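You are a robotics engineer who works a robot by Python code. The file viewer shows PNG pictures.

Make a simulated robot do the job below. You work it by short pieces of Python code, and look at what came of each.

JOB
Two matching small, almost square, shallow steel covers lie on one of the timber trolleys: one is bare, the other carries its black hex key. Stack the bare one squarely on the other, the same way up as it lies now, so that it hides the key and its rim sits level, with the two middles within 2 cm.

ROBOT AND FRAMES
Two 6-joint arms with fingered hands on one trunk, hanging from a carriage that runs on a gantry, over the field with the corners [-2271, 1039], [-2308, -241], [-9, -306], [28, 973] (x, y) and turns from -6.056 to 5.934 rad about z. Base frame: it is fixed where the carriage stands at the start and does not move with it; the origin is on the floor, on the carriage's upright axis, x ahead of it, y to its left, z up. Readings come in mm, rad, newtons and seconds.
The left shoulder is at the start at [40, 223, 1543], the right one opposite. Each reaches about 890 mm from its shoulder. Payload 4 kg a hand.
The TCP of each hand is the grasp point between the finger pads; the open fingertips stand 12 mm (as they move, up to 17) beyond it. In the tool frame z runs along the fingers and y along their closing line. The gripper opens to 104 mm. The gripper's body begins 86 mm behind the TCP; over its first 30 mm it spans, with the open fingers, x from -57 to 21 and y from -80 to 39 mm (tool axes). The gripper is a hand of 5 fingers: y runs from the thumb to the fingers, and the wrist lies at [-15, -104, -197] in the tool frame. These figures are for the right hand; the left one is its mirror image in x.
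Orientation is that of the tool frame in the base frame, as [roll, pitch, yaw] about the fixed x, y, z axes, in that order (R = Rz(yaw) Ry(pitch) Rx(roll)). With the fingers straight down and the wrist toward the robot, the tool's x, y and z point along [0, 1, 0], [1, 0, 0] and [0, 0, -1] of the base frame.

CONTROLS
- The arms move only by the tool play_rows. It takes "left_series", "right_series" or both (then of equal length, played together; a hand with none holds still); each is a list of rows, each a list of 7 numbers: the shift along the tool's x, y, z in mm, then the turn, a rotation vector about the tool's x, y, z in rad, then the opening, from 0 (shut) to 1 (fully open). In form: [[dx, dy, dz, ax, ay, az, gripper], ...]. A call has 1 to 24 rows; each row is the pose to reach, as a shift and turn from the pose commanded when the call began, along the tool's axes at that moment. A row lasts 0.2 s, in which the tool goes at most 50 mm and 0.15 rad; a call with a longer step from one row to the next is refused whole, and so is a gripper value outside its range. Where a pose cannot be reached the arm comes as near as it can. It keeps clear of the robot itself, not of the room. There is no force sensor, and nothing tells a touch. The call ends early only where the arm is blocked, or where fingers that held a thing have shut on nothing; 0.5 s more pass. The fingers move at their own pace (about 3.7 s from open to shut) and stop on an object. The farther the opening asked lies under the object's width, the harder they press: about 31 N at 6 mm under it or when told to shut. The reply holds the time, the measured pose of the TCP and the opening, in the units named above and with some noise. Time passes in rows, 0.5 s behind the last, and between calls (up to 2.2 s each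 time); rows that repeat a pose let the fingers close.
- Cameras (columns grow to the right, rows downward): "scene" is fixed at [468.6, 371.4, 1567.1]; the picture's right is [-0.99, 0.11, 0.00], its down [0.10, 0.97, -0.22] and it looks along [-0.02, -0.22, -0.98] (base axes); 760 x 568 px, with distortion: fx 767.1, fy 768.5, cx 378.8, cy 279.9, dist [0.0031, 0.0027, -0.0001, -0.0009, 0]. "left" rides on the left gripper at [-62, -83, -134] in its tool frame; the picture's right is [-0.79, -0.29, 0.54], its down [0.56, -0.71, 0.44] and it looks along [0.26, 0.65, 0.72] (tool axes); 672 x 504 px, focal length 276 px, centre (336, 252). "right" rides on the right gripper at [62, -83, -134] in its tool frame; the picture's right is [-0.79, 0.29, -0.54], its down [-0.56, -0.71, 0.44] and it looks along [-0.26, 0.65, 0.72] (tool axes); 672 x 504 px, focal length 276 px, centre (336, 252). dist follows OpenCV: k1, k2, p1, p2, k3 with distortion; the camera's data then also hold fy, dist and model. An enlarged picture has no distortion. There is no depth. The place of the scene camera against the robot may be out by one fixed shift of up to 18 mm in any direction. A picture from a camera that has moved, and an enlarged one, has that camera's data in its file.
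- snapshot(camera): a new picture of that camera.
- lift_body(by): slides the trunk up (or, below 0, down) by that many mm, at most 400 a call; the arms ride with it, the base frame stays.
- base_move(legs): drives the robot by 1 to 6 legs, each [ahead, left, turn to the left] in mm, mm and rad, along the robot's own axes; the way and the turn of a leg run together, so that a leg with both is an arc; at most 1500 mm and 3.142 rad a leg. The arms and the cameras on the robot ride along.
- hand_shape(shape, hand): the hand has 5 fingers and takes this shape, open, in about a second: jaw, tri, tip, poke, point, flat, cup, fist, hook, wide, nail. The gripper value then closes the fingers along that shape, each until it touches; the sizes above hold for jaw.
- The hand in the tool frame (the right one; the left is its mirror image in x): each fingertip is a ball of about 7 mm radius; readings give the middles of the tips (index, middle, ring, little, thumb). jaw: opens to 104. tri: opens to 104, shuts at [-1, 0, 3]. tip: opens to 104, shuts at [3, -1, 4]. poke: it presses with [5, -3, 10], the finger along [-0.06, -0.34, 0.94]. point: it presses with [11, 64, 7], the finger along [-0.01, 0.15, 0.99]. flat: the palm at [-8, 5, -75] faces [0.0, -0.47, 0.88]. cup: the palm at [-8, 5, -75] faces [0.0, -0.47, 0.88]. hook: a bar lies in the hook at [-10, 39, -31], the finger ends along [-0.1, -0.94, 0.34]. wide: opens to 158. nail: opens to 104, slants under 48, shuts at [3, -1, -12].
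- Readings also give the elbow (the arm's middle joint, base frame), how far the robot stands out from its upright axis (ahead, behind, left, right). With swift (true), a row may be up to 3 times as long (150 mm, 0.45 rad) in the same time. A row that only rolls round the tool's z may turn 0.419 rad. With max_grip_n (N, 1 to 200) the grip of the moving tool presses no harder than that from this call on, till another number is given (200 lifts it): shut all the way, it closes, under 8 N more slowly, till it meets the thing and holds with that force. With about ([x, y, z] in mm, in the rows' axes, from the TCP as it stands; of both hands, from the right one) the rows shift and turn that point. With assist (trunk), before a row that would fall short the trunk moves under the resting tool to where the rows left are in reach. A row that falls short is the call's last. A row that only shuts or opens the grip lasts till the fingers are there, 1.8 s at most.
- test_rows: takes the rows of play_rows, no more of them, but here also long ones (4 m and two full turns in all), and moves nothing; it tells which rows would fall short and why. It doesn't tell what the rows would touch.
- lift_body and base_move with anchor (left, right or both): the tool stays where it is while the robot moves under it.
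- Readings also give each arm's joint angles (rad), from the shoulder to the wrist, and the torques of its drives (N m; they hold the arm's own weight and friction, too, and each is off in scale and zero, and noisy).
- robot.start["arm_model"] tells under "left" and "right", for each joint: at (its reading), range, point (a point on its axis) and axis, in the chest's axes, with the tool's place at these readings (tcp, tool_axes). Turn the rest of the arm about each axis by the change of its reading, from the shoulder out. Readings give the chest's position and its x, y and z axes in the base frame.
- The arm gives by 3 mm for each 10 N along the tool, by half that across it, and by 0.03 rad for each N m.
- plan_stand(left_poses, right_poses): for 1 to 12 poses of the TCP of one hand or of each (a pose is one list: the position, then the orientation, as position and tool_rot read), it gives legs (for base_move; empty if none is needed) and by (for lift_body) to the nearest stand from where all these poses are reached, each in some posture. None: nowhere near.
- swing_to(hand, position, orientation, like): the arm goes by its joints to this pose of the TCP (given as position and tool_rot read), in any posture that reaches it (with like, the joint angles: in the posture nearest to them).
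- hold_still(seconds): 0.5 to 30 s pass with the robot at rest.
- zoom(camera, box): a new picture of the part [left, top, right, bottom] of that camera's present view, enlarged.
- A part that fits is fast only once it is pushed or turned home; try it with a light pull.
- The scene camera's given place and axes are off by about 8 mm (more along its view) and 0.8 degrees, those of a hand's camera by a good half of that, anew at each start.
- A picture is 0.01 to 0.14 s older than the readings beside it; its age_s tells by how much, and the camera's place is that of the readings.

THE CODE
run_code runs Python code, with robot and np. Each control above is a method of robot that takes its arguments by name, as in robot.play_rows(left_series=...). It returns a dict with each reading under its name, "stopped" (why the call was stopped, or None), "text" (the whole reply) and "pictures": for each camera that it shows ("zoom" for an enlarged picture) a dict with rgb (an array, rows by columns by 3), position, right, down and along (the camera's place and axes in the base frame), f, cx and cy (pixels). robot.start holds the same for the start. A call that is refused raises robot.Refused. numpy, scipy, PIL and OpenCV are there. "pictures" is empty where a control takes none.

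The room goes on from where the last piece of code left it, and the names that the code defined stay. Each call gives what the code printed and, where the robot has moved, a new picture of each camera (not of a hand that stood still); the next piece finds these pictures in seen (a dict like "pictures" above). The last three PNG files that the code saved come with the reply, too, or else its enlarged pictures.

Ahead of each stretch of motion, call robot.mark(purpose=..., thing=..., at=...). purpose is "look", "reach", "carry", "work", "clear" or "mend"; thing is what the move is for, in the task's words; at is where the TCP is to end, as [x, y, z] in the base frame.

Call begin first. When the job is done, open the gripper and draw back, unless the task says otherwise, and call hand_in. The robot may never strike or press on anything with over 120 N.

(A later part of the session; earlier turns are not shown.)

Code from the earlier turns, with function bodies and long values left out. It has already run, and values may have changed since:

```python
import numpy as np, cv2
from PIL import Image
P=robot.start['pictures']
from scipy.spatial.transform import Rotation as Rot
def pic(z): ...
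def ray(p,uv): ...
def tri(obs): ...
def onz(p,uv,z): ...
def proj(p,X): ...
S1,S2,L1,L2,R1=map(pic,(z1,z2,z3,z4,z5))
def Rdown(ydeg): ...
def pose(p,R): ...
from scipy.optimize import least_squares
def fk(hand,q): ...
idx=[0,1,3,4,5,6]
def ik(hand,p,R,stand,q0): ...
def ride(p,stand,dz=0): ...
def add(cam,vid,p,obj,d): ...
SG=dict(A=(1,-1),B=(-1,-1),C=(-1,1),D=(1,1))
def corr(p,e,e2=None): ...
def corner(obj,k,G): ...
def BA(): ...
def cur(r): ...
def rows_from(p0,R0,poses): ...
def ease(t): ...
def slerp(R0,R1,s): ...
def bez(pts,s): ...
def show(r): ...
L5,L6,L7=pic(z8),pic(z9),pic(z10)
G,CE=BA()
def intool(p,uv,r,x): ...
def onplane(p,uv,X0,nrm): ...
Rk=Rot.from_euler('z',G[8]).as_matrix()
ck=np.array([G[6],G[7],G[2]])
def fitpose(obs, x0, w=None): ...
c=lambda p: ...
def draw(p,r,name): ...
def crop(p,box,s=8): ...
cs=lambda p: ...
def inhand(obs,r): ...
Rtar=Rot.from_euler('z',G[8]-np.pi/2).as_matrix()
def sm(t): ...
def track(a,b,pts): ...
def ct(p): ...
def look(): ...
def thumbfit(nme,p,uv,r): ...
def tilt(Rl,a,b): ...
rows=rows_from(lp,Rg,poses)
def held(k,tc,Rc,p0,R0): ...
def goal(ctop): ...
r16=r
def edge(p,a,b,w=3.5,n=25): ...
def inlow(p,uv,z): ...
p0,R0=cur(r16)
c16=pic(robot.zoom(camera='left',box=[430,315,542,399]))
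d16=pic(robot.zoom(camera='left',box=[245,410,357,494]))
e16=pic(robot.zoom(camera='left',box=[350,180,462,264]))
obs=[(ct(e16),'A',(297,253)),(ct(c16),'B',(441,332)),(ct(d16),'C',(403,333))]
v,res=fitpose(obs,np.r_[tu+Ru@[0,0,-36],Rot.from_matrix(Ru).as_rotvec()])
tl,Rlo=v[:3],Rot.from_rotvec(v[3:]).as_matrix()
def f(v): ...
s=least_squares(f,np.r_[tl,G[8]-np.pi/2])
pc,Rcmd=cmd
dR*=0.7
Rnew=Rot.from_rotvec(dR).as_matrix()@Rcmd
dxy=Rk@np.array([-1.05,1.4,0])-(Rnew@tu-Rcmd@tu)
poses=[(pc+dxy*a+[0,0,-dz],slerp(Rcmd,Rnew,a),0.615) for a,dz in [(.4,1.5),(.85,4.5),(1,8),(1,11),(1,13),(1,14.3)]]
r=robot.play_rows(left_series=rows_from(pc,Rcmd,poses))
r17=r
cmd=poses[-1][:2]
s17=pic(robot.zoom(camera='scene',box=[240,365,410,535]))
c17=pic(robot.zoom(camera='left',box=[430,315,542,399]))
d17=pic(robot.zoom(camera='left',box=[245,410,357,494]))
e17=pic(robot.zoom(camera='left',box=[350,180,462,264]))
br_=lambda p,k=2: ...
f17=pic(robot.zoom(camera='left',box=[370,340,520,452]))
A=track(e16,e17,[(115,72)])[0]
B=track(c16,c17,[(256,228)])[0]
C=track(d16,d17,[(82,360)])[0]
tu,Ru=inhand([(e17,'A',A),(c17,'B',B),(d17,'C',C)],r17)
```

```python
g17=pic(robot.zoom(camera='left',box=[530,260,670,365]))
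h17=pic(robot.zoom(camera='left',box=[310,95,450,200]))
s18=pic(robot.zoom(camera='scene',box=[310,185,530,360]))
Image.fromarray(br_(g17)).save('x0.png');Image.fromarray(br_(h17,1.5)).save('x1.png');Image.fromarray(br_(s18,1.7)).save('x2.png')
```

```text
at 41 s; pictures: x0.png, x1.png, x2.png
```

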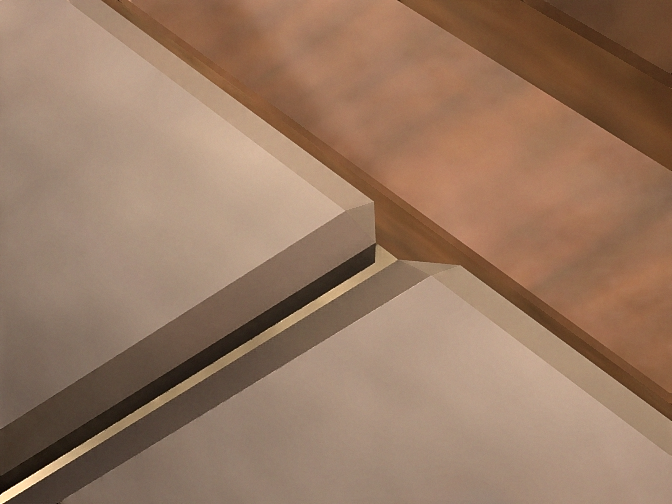

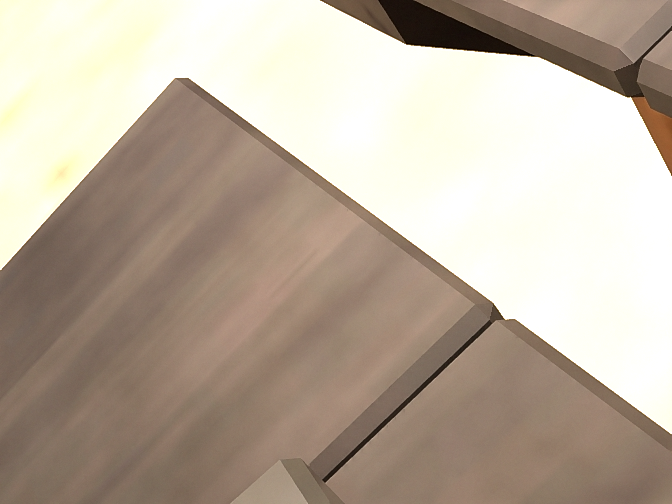

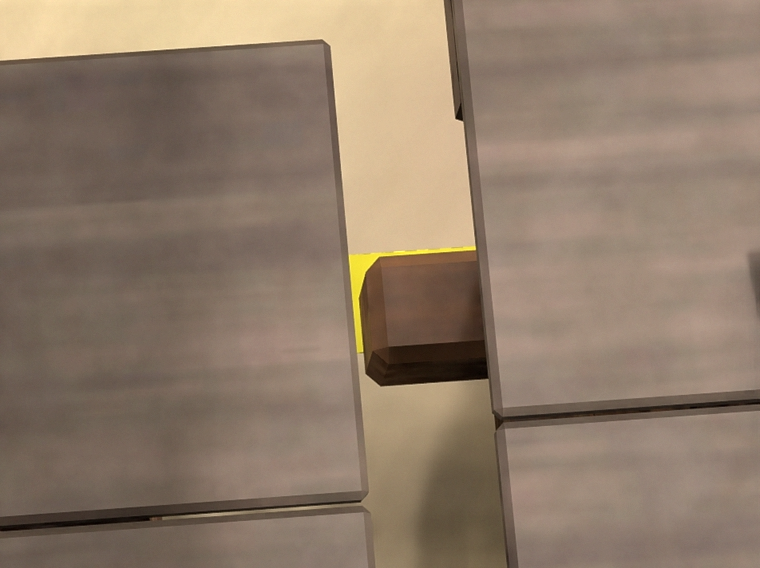

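```python
print(tri([(c(h17),(177,78)),(cs(s18),(323,43))]))
print(tri([(c(h17),(477,304)),(cs(s18),(361,490))]))
print(tri([(c(h17),(496,320)),(cs(s18),(363,512))]))
print(tri([(c(g17),(342,211)),(cs(s17),(724,428))]))
print(tri([(c(g17),(428,277)),(cs(s17),(726,453))]))
# lower cover's vertical corner edges in the hand camera: top and bottom ends
for nme,top,bot in [('lower +y edge',(421,319),(489,356)),('lower -x edge',(428,277),(494,318)),('upper +y edge',(286,257),(383,311)),('upper -x edge',(295,207),(390,267))]:
    zt=G[2]-2-0.7 if 'lower' in nme else 776.6-2
    X=onz(c(c17),top,zt);o,d=ray(c(c17),bot);t=((X-o)[:2]@d[:2])/(d[:2]@d[:2]);print(nme,Rk.T@(X-ck),Rk.T@(o+t*d-ck))
Image.fromarray(br_(L1,2.5)).crop((220,330,400,465)).resize((1080,810),Image.BICUBIC).save('y0.png')
Image.fromarray(br_(L6,2.5)).crop((340,20,620,504)).resize((700,1210),Image.BICUBIC).save('y1.png')
Image.fromarray(br_(L2,1.5)).resize((1344,1008),Image.BICUBIC).save('y2.png')
```

```text
(array([412.85,  96.72, 722.92]), [0.5, 0.5])
(array([417.41, 254.84, 722.98]), [0.4, 0.4])
(array([417.77, 262.34, 723.41]), [0.2, 0.2])
(array([422.6 , 420.55, 725.41]), [0.3, 0.3])
(array([422.92, 427.99, 725.88]), [0.4, 0.4])
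lower +y edge [-57.63  53.63  -2.7 ] [-57.9   53.49 -23.16]
lower -x edge [-59.66  51.58  -2.7 ] [-59.91  51.47 -22.83]
upper +y edge [-56.96  54.51  28.07] [-57.1   54.43   7.39]
upper -x edge [-58.94  52.46  28.07] [-59.07  52.4    7.44]
at 41 s; pictures: y0.png, y1.png, y2.png
```

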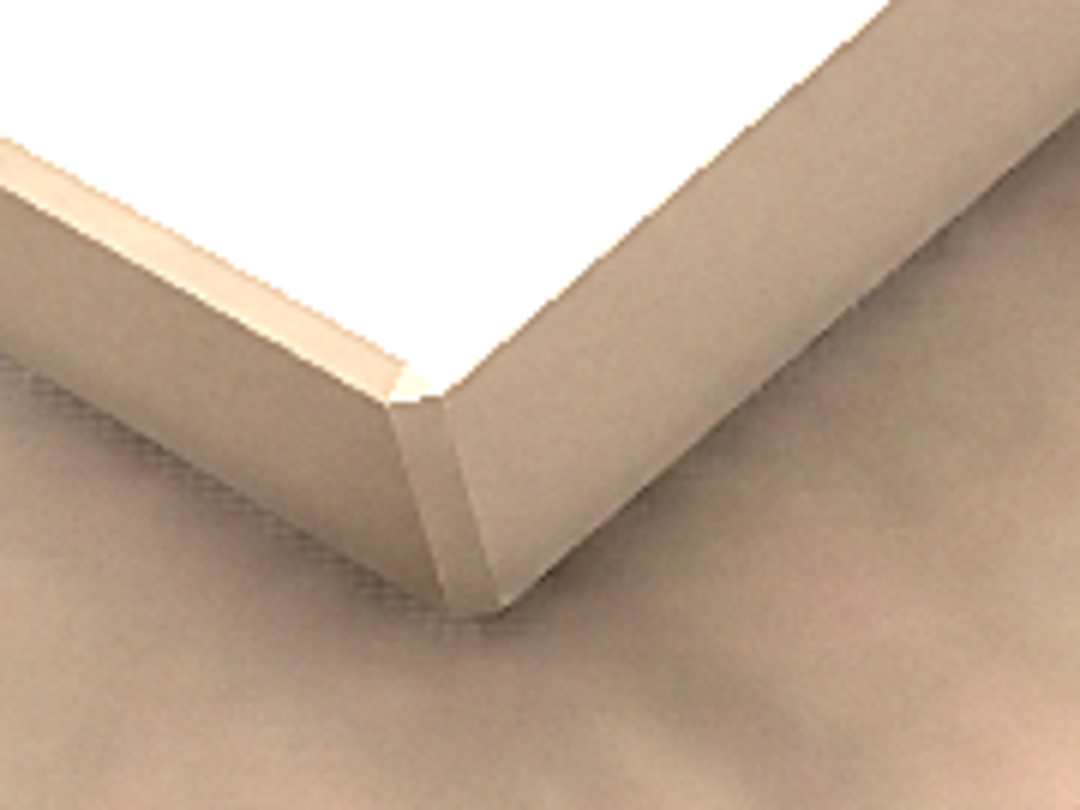

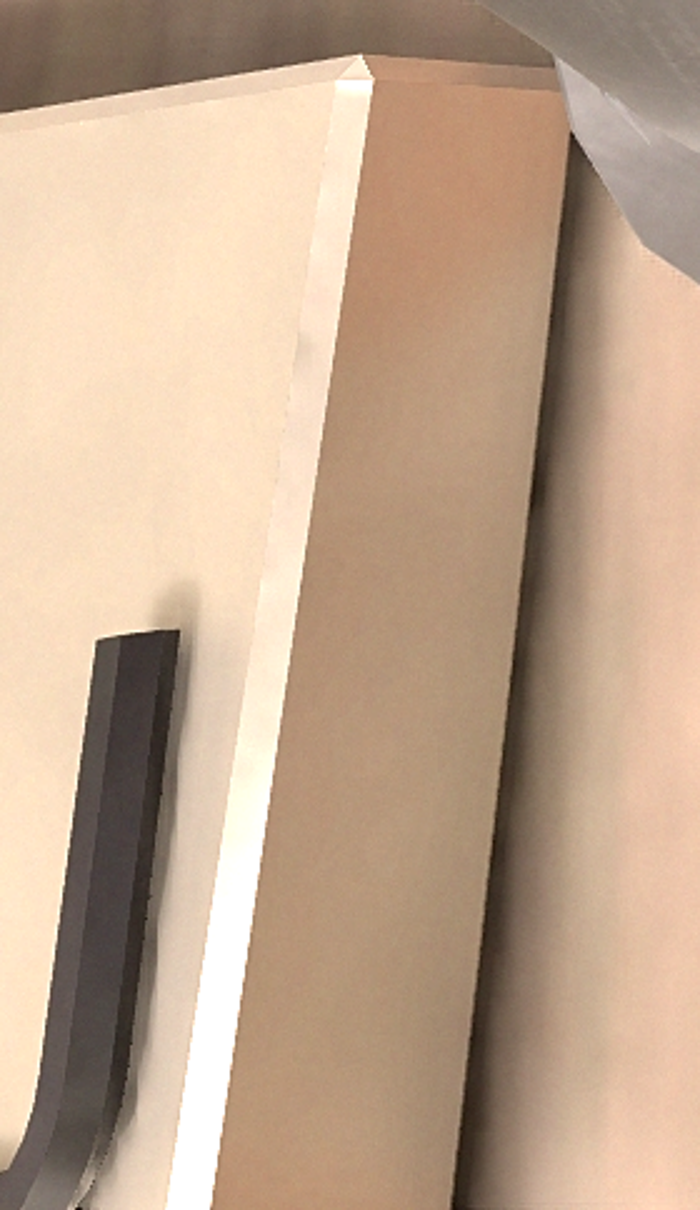

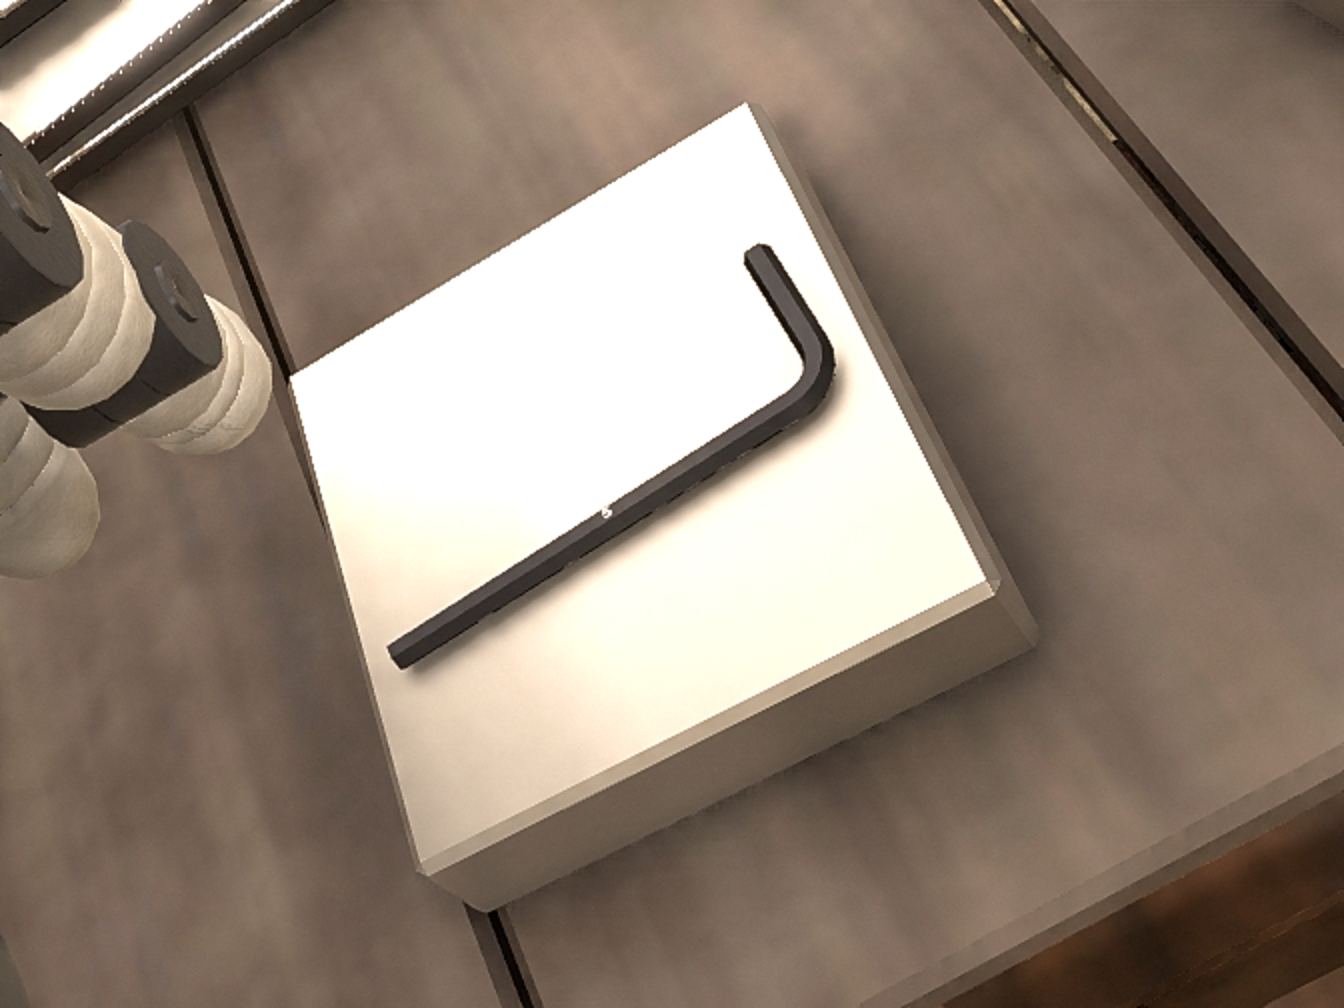

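```python
U=np.array([inlow(s17,uv,776.8)[:2] for uv in [(188,94),(573,98),(571,464),(173,461)]]);print(U,U.mean(0))
K={k:inlow(S2,uv,G[2]+5)[:2] for k,uv in dict(short=(318,132.5),bend1=(403,126),bend2=(426,150),long=(444,431)).items()};print(K)
def margin(cxy,inset):
    a=K['short']+(K['bend1']-K['short'])/np.linalg.norm(K['bend1']-K['short'])*inset
    b=K['long']+(K['bend2']-K['long'])/np.linalg.norm(K['bend2']-K['long'])*inset
    return cv2.pointPolygonTest(np.array([a,K['bend1'],K['bend2'],b],np.float32),(float(cxy[0]),float(cxy[1])),True)
for cxy in [U.mean(0),(0,0),(-4,-1),(-5,-2),(-6,-2),(-7,-3)]: print(cxy,round(margin(cxy,0),1),round(margin(cxy,2.5),1))
# force and centre of pressure from the change in torques
q=np.array(r17['left_joint angles']);Rb=Rot.from_euler('z',-0.543).as_matrix();J=np.zeros((6,6))
pa,Ra,_=fk('left',q)
for j,i in enumerate(idx):
    qq=q.copy();qq[i]+=1e-4;pb,Rb2,_=fk('left',qq)
    J[:3,j]=Rb@(pb-pa)/1e-4/1000;J[3:,j]=Rb@Rot.from_matrix(Rb2@Ra.T).as_rotvec()/1e-4
dt=(np.array(r17['left_joint torques'])-np.array(r16['left_joint torques']))[idx]
w=np.linalg.lstsq((J.T[:,2:5].T*[1,1,1,4,4,8]).T,-dt*[1,1,1,4,4,8],rcond=None)[0];print('Fz,Mx,My',w,'cop from TCP',-w[2]/w[0]*1000,w[1]/w[0]*1000)
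```

```text
[[ 58.56 -52.57]
 [-57.17 -52.45]
 [-57.41  53.48]
 [ 58.71  53.62]] [0.67 0.52]
{'short': array([ 21.37, -42.84]), 'bend1': array([ -4.87, -45.07]), 'bend2': array([-12.14, -37.8 ]), 'long': array([-19.25,  45.94])}
[0.67 0.52] 0.8 -0.8
(0, 0) 1.6 0.0
(-4, -1) 5.7 4.1
(-5, -2) 7.0 5.4
(-6, -2) 7.9 6.3
(-7, -3) 8.1 7.6
Fz,Mx,My [15.39 -0.02  0.36] cop from TCP -23.09838866731621 -1.0265258781214397
at 41 s; pictures: none, as the robot has not moved
```

```python
pc,Rcmd=cmd
sh=Rk@np.array([-5.3,-1.8,0])
poses=[(np.r_[(pc+sh*a)[:2],z],Rcmd,0.615) for a,z in [(0,763.5),(0,768.5),(.15,770.8),(.6,771),(1,770.3),(1,768),(1,766.2)]]
robot.mark(purpose='carry',thing='bare steel cover',at=[float(v) for v in poses[-1][0]])
r=robot.play_rows(left_series=rows_from(pc,Rcmd,poses));show(r)
r18=r;cmd=poses[-1][:2]
s19=pic(robot.zoom(camera='scene',box=[240,365,410,535]))
c18=pic(robot.zoom(camera='left',box=[430,315,542,399]))
d18=pic(robot.zoom(camera='left',box=[245,410,357,494]))
e18=pic(robot.zoom(camera='left',box=[350,180,462,264]))
A=track(e16,e18,[(115,72)])[0];B=track(c16,c18,[(256,228)])[0];C=track(d16,d18,[(82,360)])[0];print(A,B,C)
tu,Ru=inhand([(e18,'A',A),(c18,'B',B),(d18,'C',C)],r18)
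Image.fromarray(br_(c18)).save('q0.png');Image.fromarray(s19['rgb']).save('q1.png')
```

```text
stopped None
clock 43.0
left_position [511.2, 360.3, 768.1]
left_tool_rot [3.079, -0.099, -0.116]
left_width 104.4
left_fingertips [[-11.5, 57.1, 3.2], [10.7, 55.8, 4.6], [31.4, 55.7, 0.6], [53.7, 45.6, -13.6], [1.1, -65.1, -1.5]]
left_joint angles [-0.295, 0.866, 0.0, 1.438, 1.681, -1.005, -1.66]
left_joint torques [4.35, 15.14, -0.65, 3.48, 0.19, 0.16, -0.02]
left_elbow [255.4, 523.6, 1131.5]
chest position [0.4, 111.6, 1353.4]
[117.29  74.25] [240.87 239.57] [ 73.77 357.69]
tool [ 4.11 -2.2  -9.4 ] [ 4.23 -6.54 -0.02] world [514.68 362.69 777.71] [ -0.87   0.66 -96.81]
at 43 s; pictures: scene, left, q0.png, q1.png
```

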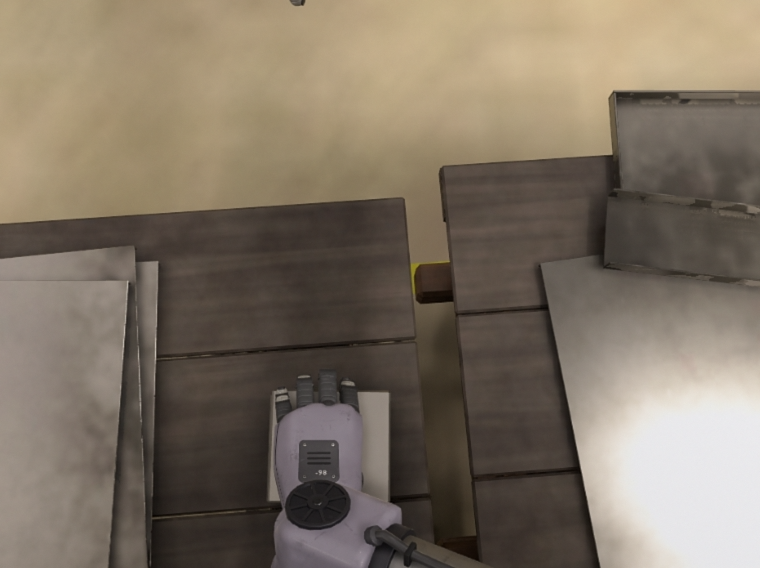

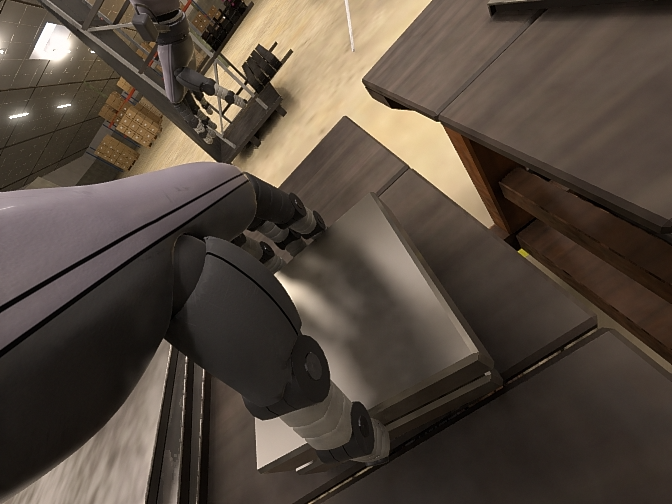

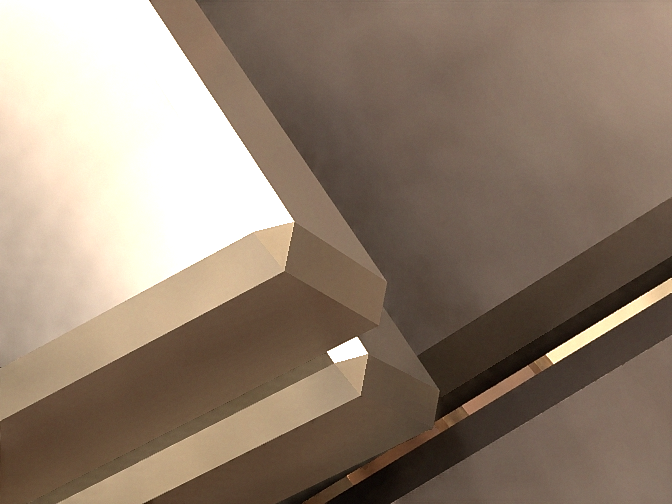

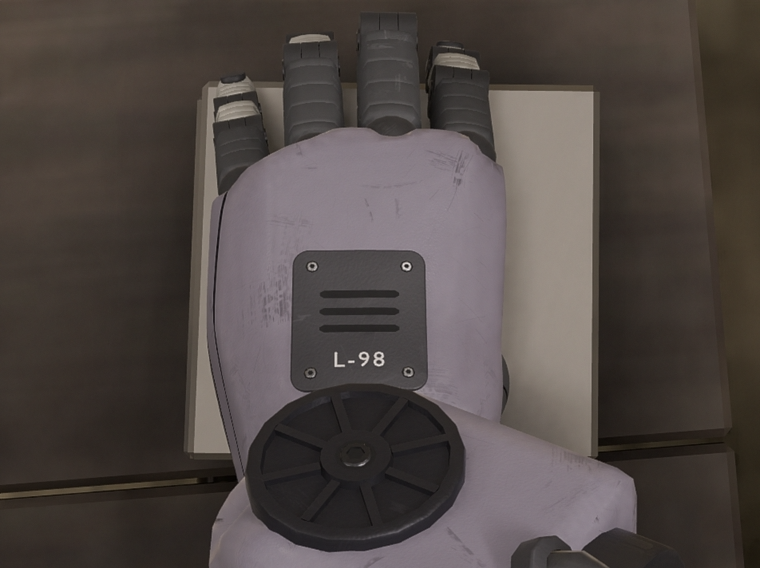

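```python
U=np.array([inlow(s19,uv,777)[:2] for uv in [(208,86),(593,91),(591,457),(194,453)]]);print(U.mean(0),margin(U.mean(0),2.5))
pc,Rcmd=cmd
p1=pc-[0,0,1.0]
back=np.array([378,335,865.]);Rb_=Rdown(-62)
poses=[(p1,Rcmd,0.615),(p1,Rcmd,0.84)]
n=12
for i in range(1,n+1):
    poses.append((bez([p1,p1+[0,0,60],p1+[0,0,100],back],sm(i/n)),slerp(Rcmd,Rb_,sm(max(0,(i-4)/(n-4)))),0.84))
q=np.array(r18['left_joint angles'])
for p,R,_ in poses[2::2]+poses[-1:]:
    q,e,m,pts=ik('left',p,R,(0.4,111.6,-0.543,1353.4),q);print(p,round(e,1),round(m,2),pts[3].round()); assert pts[3][1]<585 and e<1
rows=rows_from(pc,Rcmd,poses)
t=robot.test_rows(left_series=rows)['text'];print(t);assert t.startswith('every row')
robot.mark(purpose='clear',thing='bare steel cover',at=[float(v) for v in back])
r=robot.play_rows(left_series=rows);show(r);r19=r
s20=pic(robot.zoom(camera='scene',box=[240,365,410,535]))
```

```text
[-5.28 -1.7 ] 5.531583097495229
[512.66 359.61 768.16] 0.0 0.85 [ 254.  526. 1132.]
[512.21 359.53 790.59] 0.0 0.79 [ 257.  543. 1154.]
[505.21 358.25 823.95] 0.0 0.66 [ 268.  569. 1202.]
[480.71 353.77 848.84] 0.0 0.35 [ 308.  583. 1291.]
[429.61 344.43 862.49] 13.4 0.0 [ 359.  557. 1341.]
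Traceback (most recent call last):
  File "code46", line 12, in <module>
    q,e,m,pts=ik('left',p,R,(0.4,111.6,-0.543,1353.4),q);print(p,round(e,1),round(m,2),pts[3].round()); assert pts[3][1]<585 and e<1
                                                                                                               ^^^^^^^^^^^^^^^^^^^^^
AssertionError
at 43 s; pictures: none, as the robot has not moved
```

```python
def retreat(back,yaw,n=14):
    poses=[(p1,Rcmd,0.615),(p1,Rcmd,0.84)]
    for i in range(1,n+1):
        poses.append((bez([p1,p1+[0,0,60],p1+[0,0,100],back],sm(i/n)),slerp(Rcmd,Rdown(yaw),sm(max(0,(i-4)/(n-4)))),0.84))
    return poses
for back,yaw in [([520,215,860],-90),([500,220,860],-70),([450,250,870],-50),([410,280,860],-40),([430,250,860],-45),([540,190,850],-96)]:
    q=np.array(r18['left_joint angles']);out=[]
    for p,R,_ in retreat(np.array(back,float),yaw)[1:]:
        q,e,m,pts=ik('left',p,R,(0.4,111.6,-0.543,1353.4),q);out.append((e,m,pts[3][1]))
    out=np.array(out);R=Rdown(yaw)
    print(back,yaw,'err',out[:,0].max().round(1),'margin',out[:,1].min().round(2),'elbow y',out[:,2].max().round(),'stack in hand cam',proj(ct(P['left']),R.T@(ck+[0,0,15]-back)),'wrist in scene',proj(P['scene'],pts[5]),proj(P['scene'],pts[6]))
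```

```text
[520, 215, 860] -90 err 0.0 margin 0.64 elbow y 565.0 stack in hand cam [528.07 634.43] wrist in scene [270.71 380.95] [275.57 340.61]
[500, 220, 860] -70 err 0.0 margin 0.49 elbow y 574.0 stack in hand cam [391.25 599.16] wrist in scene [356.5 377.7] [338.42 342.03]
[450, 250, 870] -50 err 0.0 margin 0.3 elbow y 590.0 stack in hand cam [299.16 458.82] wrist in scene [487.77 387.85] [444.56 360.04]
[410, 280, 860] -40 err 0.0 margin 0.23 elbow y 599.0 stack in hand cam [273.37 378.31] wrist in scene [572.25 409.22] [517.44 386.19]
[430, 250, 860] -45 err 0.0 margin 0.29 elbow y 592.0 stack in hand cam [272.93 433.83] wrist in scene [525.93 376.76] [477.77 353.46]
[540, 190, 850] -96 err 0.0 margin 0.62 elbow y 560.0 stack in hand cam [671.76 726.35] wrist in scene [224.56 347.13] [237.97 310.55]
at 43 s; pictures: none, as the robot has not moved
```

```python
def retreat(back,yaw,n=16):
    poses=[(p1,Rcmd,0.615),(p1,Rcmd,0.84)]
    for i in range(1,n+1):
        poses.append((bez([p1,p1+[0,0,65],p1+[0,0,70],back],sm(i/n)),slerp(Rcmd,Rdown(yaw),sm(max(0,(i-3)/(n-3)))),0.84))
    return poses
for back,yaw in [([430,240,850],-25),([430,220,845],-25),([420,230,840],-20),([440,210,850],-30),([450,200,845],-30)]:
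    q=np.array(r18['left_joint angles']);out=[]
    for p,R,_ in retreat(np.array(back,float),yaw)[1:]:
        q,e,m,pts=ik('left',p,R,(0.4,111.6,-0.543,1353.4),q);out.append((e,m,pts[3][1]))
    out=np.array(out);R=Rdown(yaw)
    print(back,yaw,'err',out[:,0].max().round(1),'margin',out[:,1].min().round(2),'elbow y',out[:,2].max().round(),'stack in hand cam',[proj(ct(P['left']),R.T@(corner('key',k,G)+[0,0,30]-back)).round() for k in 'ABCD'])
for p,R,_ in retreat(np.array([430,240,850.]),-25): print(p,np.degrees(np.arctan2(R[1,1],R[0,1])).round(1))
```

```text
[430, 240, 850] -25 err 0.0 margin 0.32 elbow y 585.0 stack in hand cam [array([260., 306.]), array([306., 394.]), array([224., 486.]), array([199., 375.])]
[430, 220, 845] -25 err 0.0 margin 0.34 elbow y 583.0 stack in hand cam [array([246., 319.]), array([288., 414.]), array([204., 507.]), array([184., 389.])]
[420, 230, 840] -20 err 0.0 margin 0.35 elbow y 584.0 stack in hand cam [array([250., 293.]), array([284., 383.]), array([202., 462.]), array([189., 355.])]
[440, 210, 850] -30 err 0.0 margin 0.34 elbow y 582.0 stack in hand cam [array([243., 346.]), array([295., 446.]), array([210., 558.]), array([181., 427.])]
[450, 200, 845] -30 err 0.0 margin 0.38 elbow y 579.0 stack in hand cam [array([238., 360.]), array([290., 470.]), array([200., 589.]), array([173., 443.])]
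[512.66 359.61 765.2 ] -96.8
[512.66 359.61 765.2 ] -96.8
[512.66 359.61 767.  ] -96.8
[512.65 359.6  772.21] -96.8
[512.61 359.54 780.3 ] -96.8
[512.38 359.21 790.46] -95.8
[511.62 358.11 801.64] -92.7
[509.91 355.63 811.6 ] -87.7
[506.93 351.32 819.76] -80.6
[502.32 344.66 826.43] -72.7
[495.74 335.13 831.89] -64.8
[486.83 322.24 836.45] -56.9
[475.24 305.46 840.4 ] -49.0
[461.68 285.84 843.81] -41.1
[449.07 267.59 846.45] -34.1
[438.89 252.86 848.39] -29.0
[432.28 243.31 849.59] -26.0
[430. 240. 850.] -25.0
at 43 s; pictures: none, as the robot has not moved
```

```python
poses=[(p1,Rcmd,0.615),(p1,Rcmd,0.84)]+[(p1+[0,0,40*ease(i/4)],Rcmd,0.84) for i in range(1,5)]
robot.mark(purpose='clear',thing='bare steel cover',at=[float(v) for v in poses[-1][0]])
r=robot.play_rows(left_series=rows_from(pc,Rcmd,poses));show(r);r19=r;cmd=poses[-1][:2]
s20=pic(robot.zoom(camera='scene',box=[240,365,410,535]))
c19=pic(robot.zoom(camera='left',box=[330,205,570,385]))
d19=pic(robot.zoom(camera='left',box=[260,340,480,504]))
```

```text
stopped None
clock 45.7
left_position [512.1, 358.9, 804.5]
left_tool_rot [3.084, -0.099, -0.118]
left_width 134.0
left_fingertips [[-12.8, 72.6, -6.5], [9.8, 73.8, -5.2], [33.6, 73.1, -9.6], [57.2, 67.8, -28.3], [-0.3, -73.4, -5.0]]
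left_joint angles [-0.398, 1.0, 0.0, 1.58, 1.768, -0.92, -1.576]
left_joint torques [4.38, 13.82, -0.66, 2.41, 0.13, 0.1, -0.01]
left_elbow [262.7, 552.4, 1171.8]
chest position [0.5, 111.6, 1353.3]
at 46 s; pictures: scene, left, 118_zoom.png, 119_zoom.png, 120_zoom.png
```

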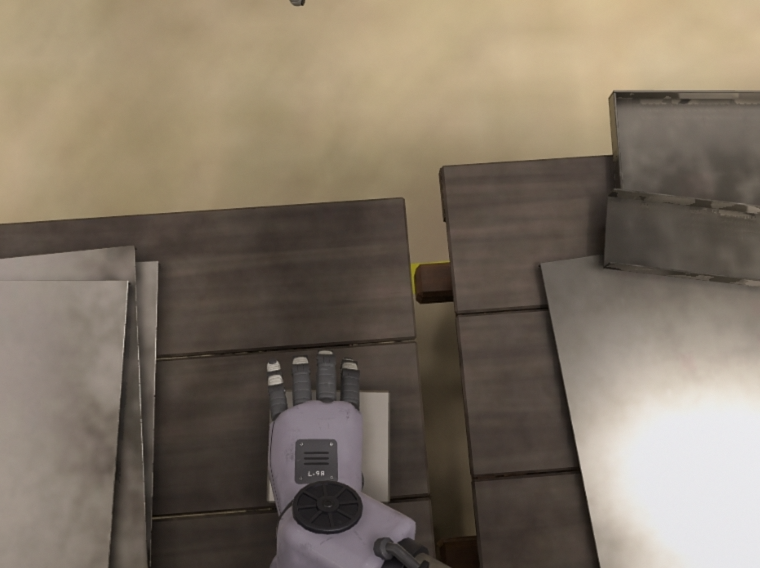

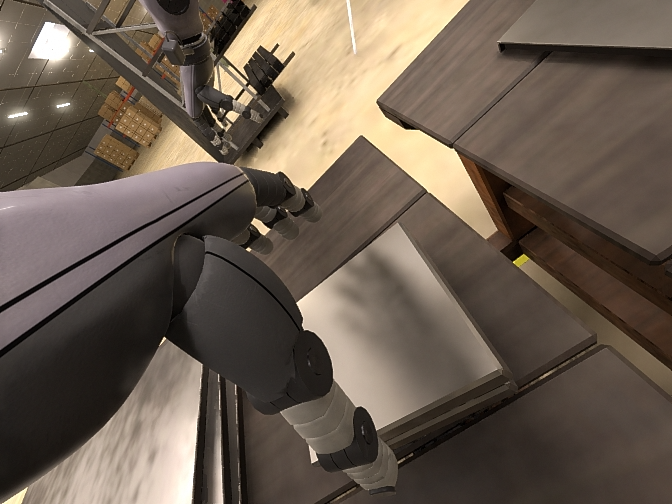

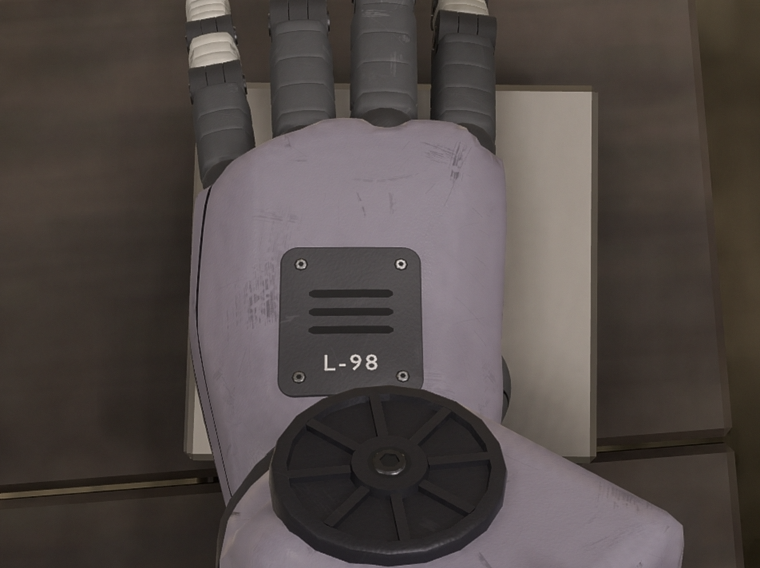

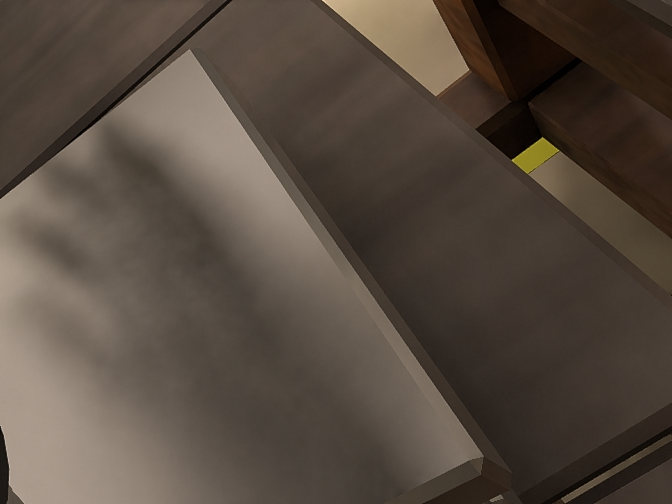

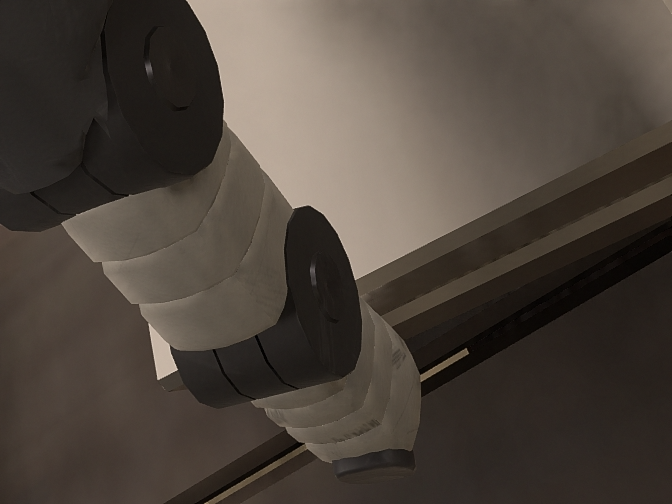

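```python
p0,R0=cur(r19)
v,res=fitpose([(ct(c19),'A',(190,49)),(ct(c19),'B',(469,461)),(ct(d19),'C',(157,380))],np.r_[R0.T@(ck+[-5,-1,30]-p0),Rot.from_matrix(R0.T@Rtar).as_rotvec()])
eul=Rot.from_matrix(R0@Rot.from_rotvec(v[3:]).as_matrix()).as_euler('xyz',degrees=True);print(p0+R0@v[:3],eul)
assert np.hypot(*eul[:2])<1.5
pc,Rcmd=cmd;back=np.array([470,180,860.]);n=10
poses=[(bez([pc,pc+[0,-25,30],back],sm(i/n)),slerp(Rcmd,Rdown(-45),sm(i/n)),0.84) for i in range(1,n+1)]
q=np.array(r19['left_joint angles'])
for p,R,_ in poses:
    q,e,m,pts=ik('left',p,R,(0.4,111.6,-0.543,1353.4),q); assert pts[3][1]<570 and e<1,(pts[3],e)
rows=rows_from(pc,Rcmd,poses)
t=robot.test_rows(left_series=rows)['text'];assert t.startswith('every row')
robot.mark(purpose='clear',thing='stacked steel covers',at=[float(v) for v in back])
r=robot.play_rows(left_series=rows);show(r);r20=r
s21=pic(robot.zoom(camera='scene',box=[240,365,410,535]))
```

```text
[515.97 360.74 776.41] [ -0.09  -0.27 -96.55]
stopped None
clock 48.1
left_position [469.6, 179.3, 860.3]
left_tool_rot [3.135, 0.0, 0.779]
left_width 134.0
left_fingertips [[-12.8, 72.6, -6.5], [9.8, 73.8, -5.2], [33.6, 73.1, -9.6], [57.2, 67.8, -28.3], [-0.3, -73.4, -5.0]]
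left_joint angles [-0.367, 0.281, 0.0, 2.14, 0.333, -1.103, -0.105]
left_joint torques [2.97, 4.88, -0.68, 6.55, -0.71, 0.93, -0.02]
left_elbow [121.9, 407.5, 1037.5]
chest position [0.4, 111.7, 1353.4]
at 48 s; pictures: scene, left, 124_zoom.png
```

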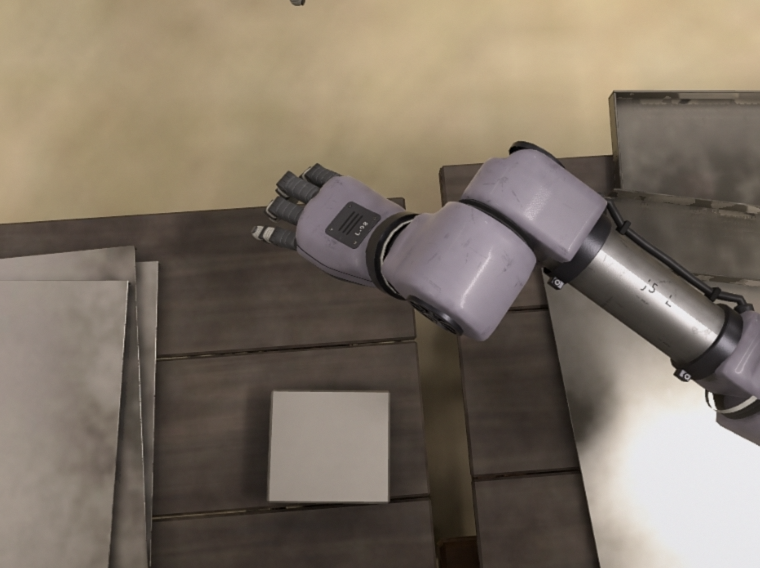

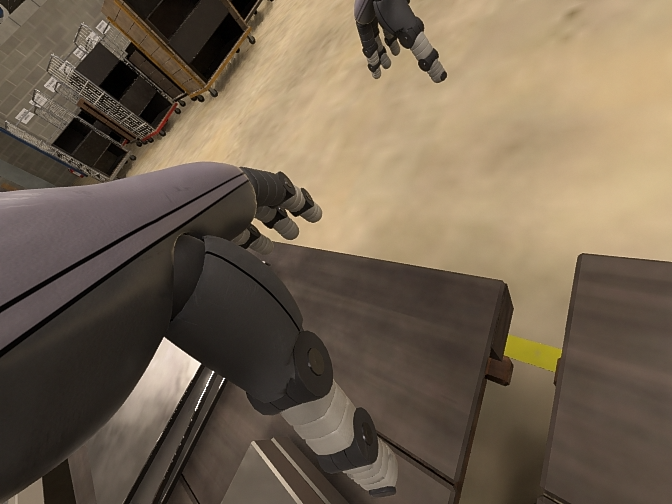

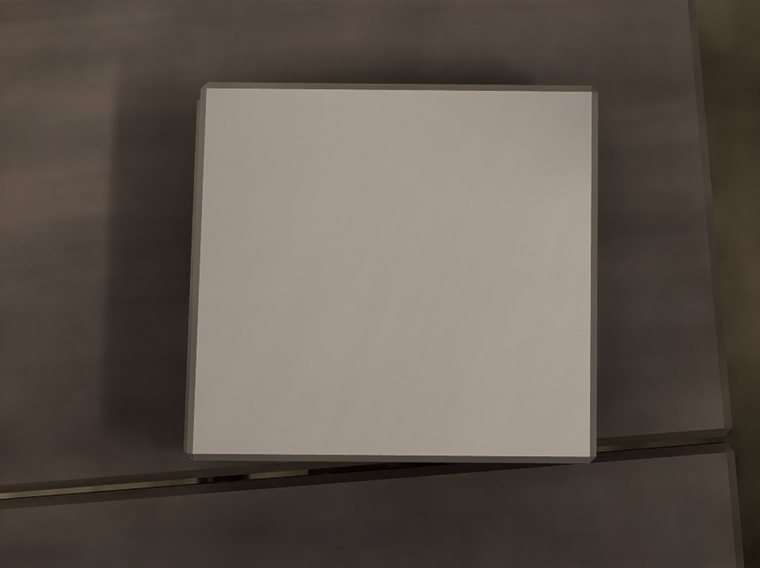

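```python
U=np.array([inlow(s21,uv,776.6)[:2] for uv in [(207,88),(592,92),(590,457),(193,454)]]);print(U,U.mean(0),np.linalg.norm(U.mean(0)))
d=U[0]-U[1]+U[3]-U[2];print('twist',np.degrees(np.arctan2(d[1],d[0])))
f21=pic(robot.zoom(camera='left',box=[215,420,327,504]));Image.fromarray(br_(f21,2)).save('f.png')
```

```text
[[ 52.94 -54.42]
 [-62.88 -54.31]
 [-62.95  51.48]
 [ 52.98  51.61]] [-4.97 -1.41] 5.170535100846033
twist 0.004889613524509485
at 48 s; pictures: f.png
```

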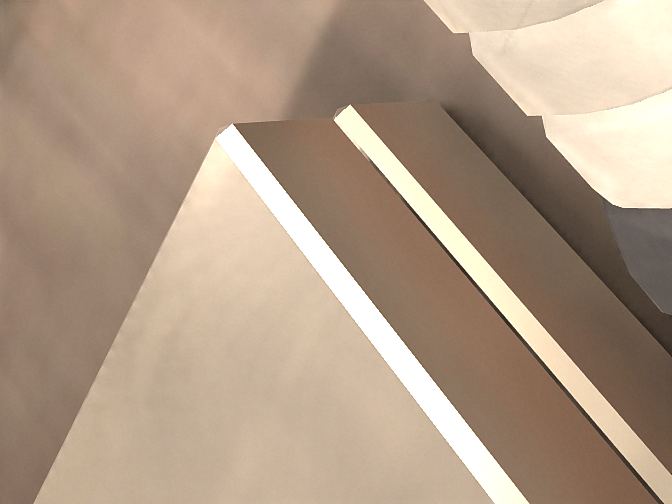

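Request:
hand_in()

```text
Handed in.
```

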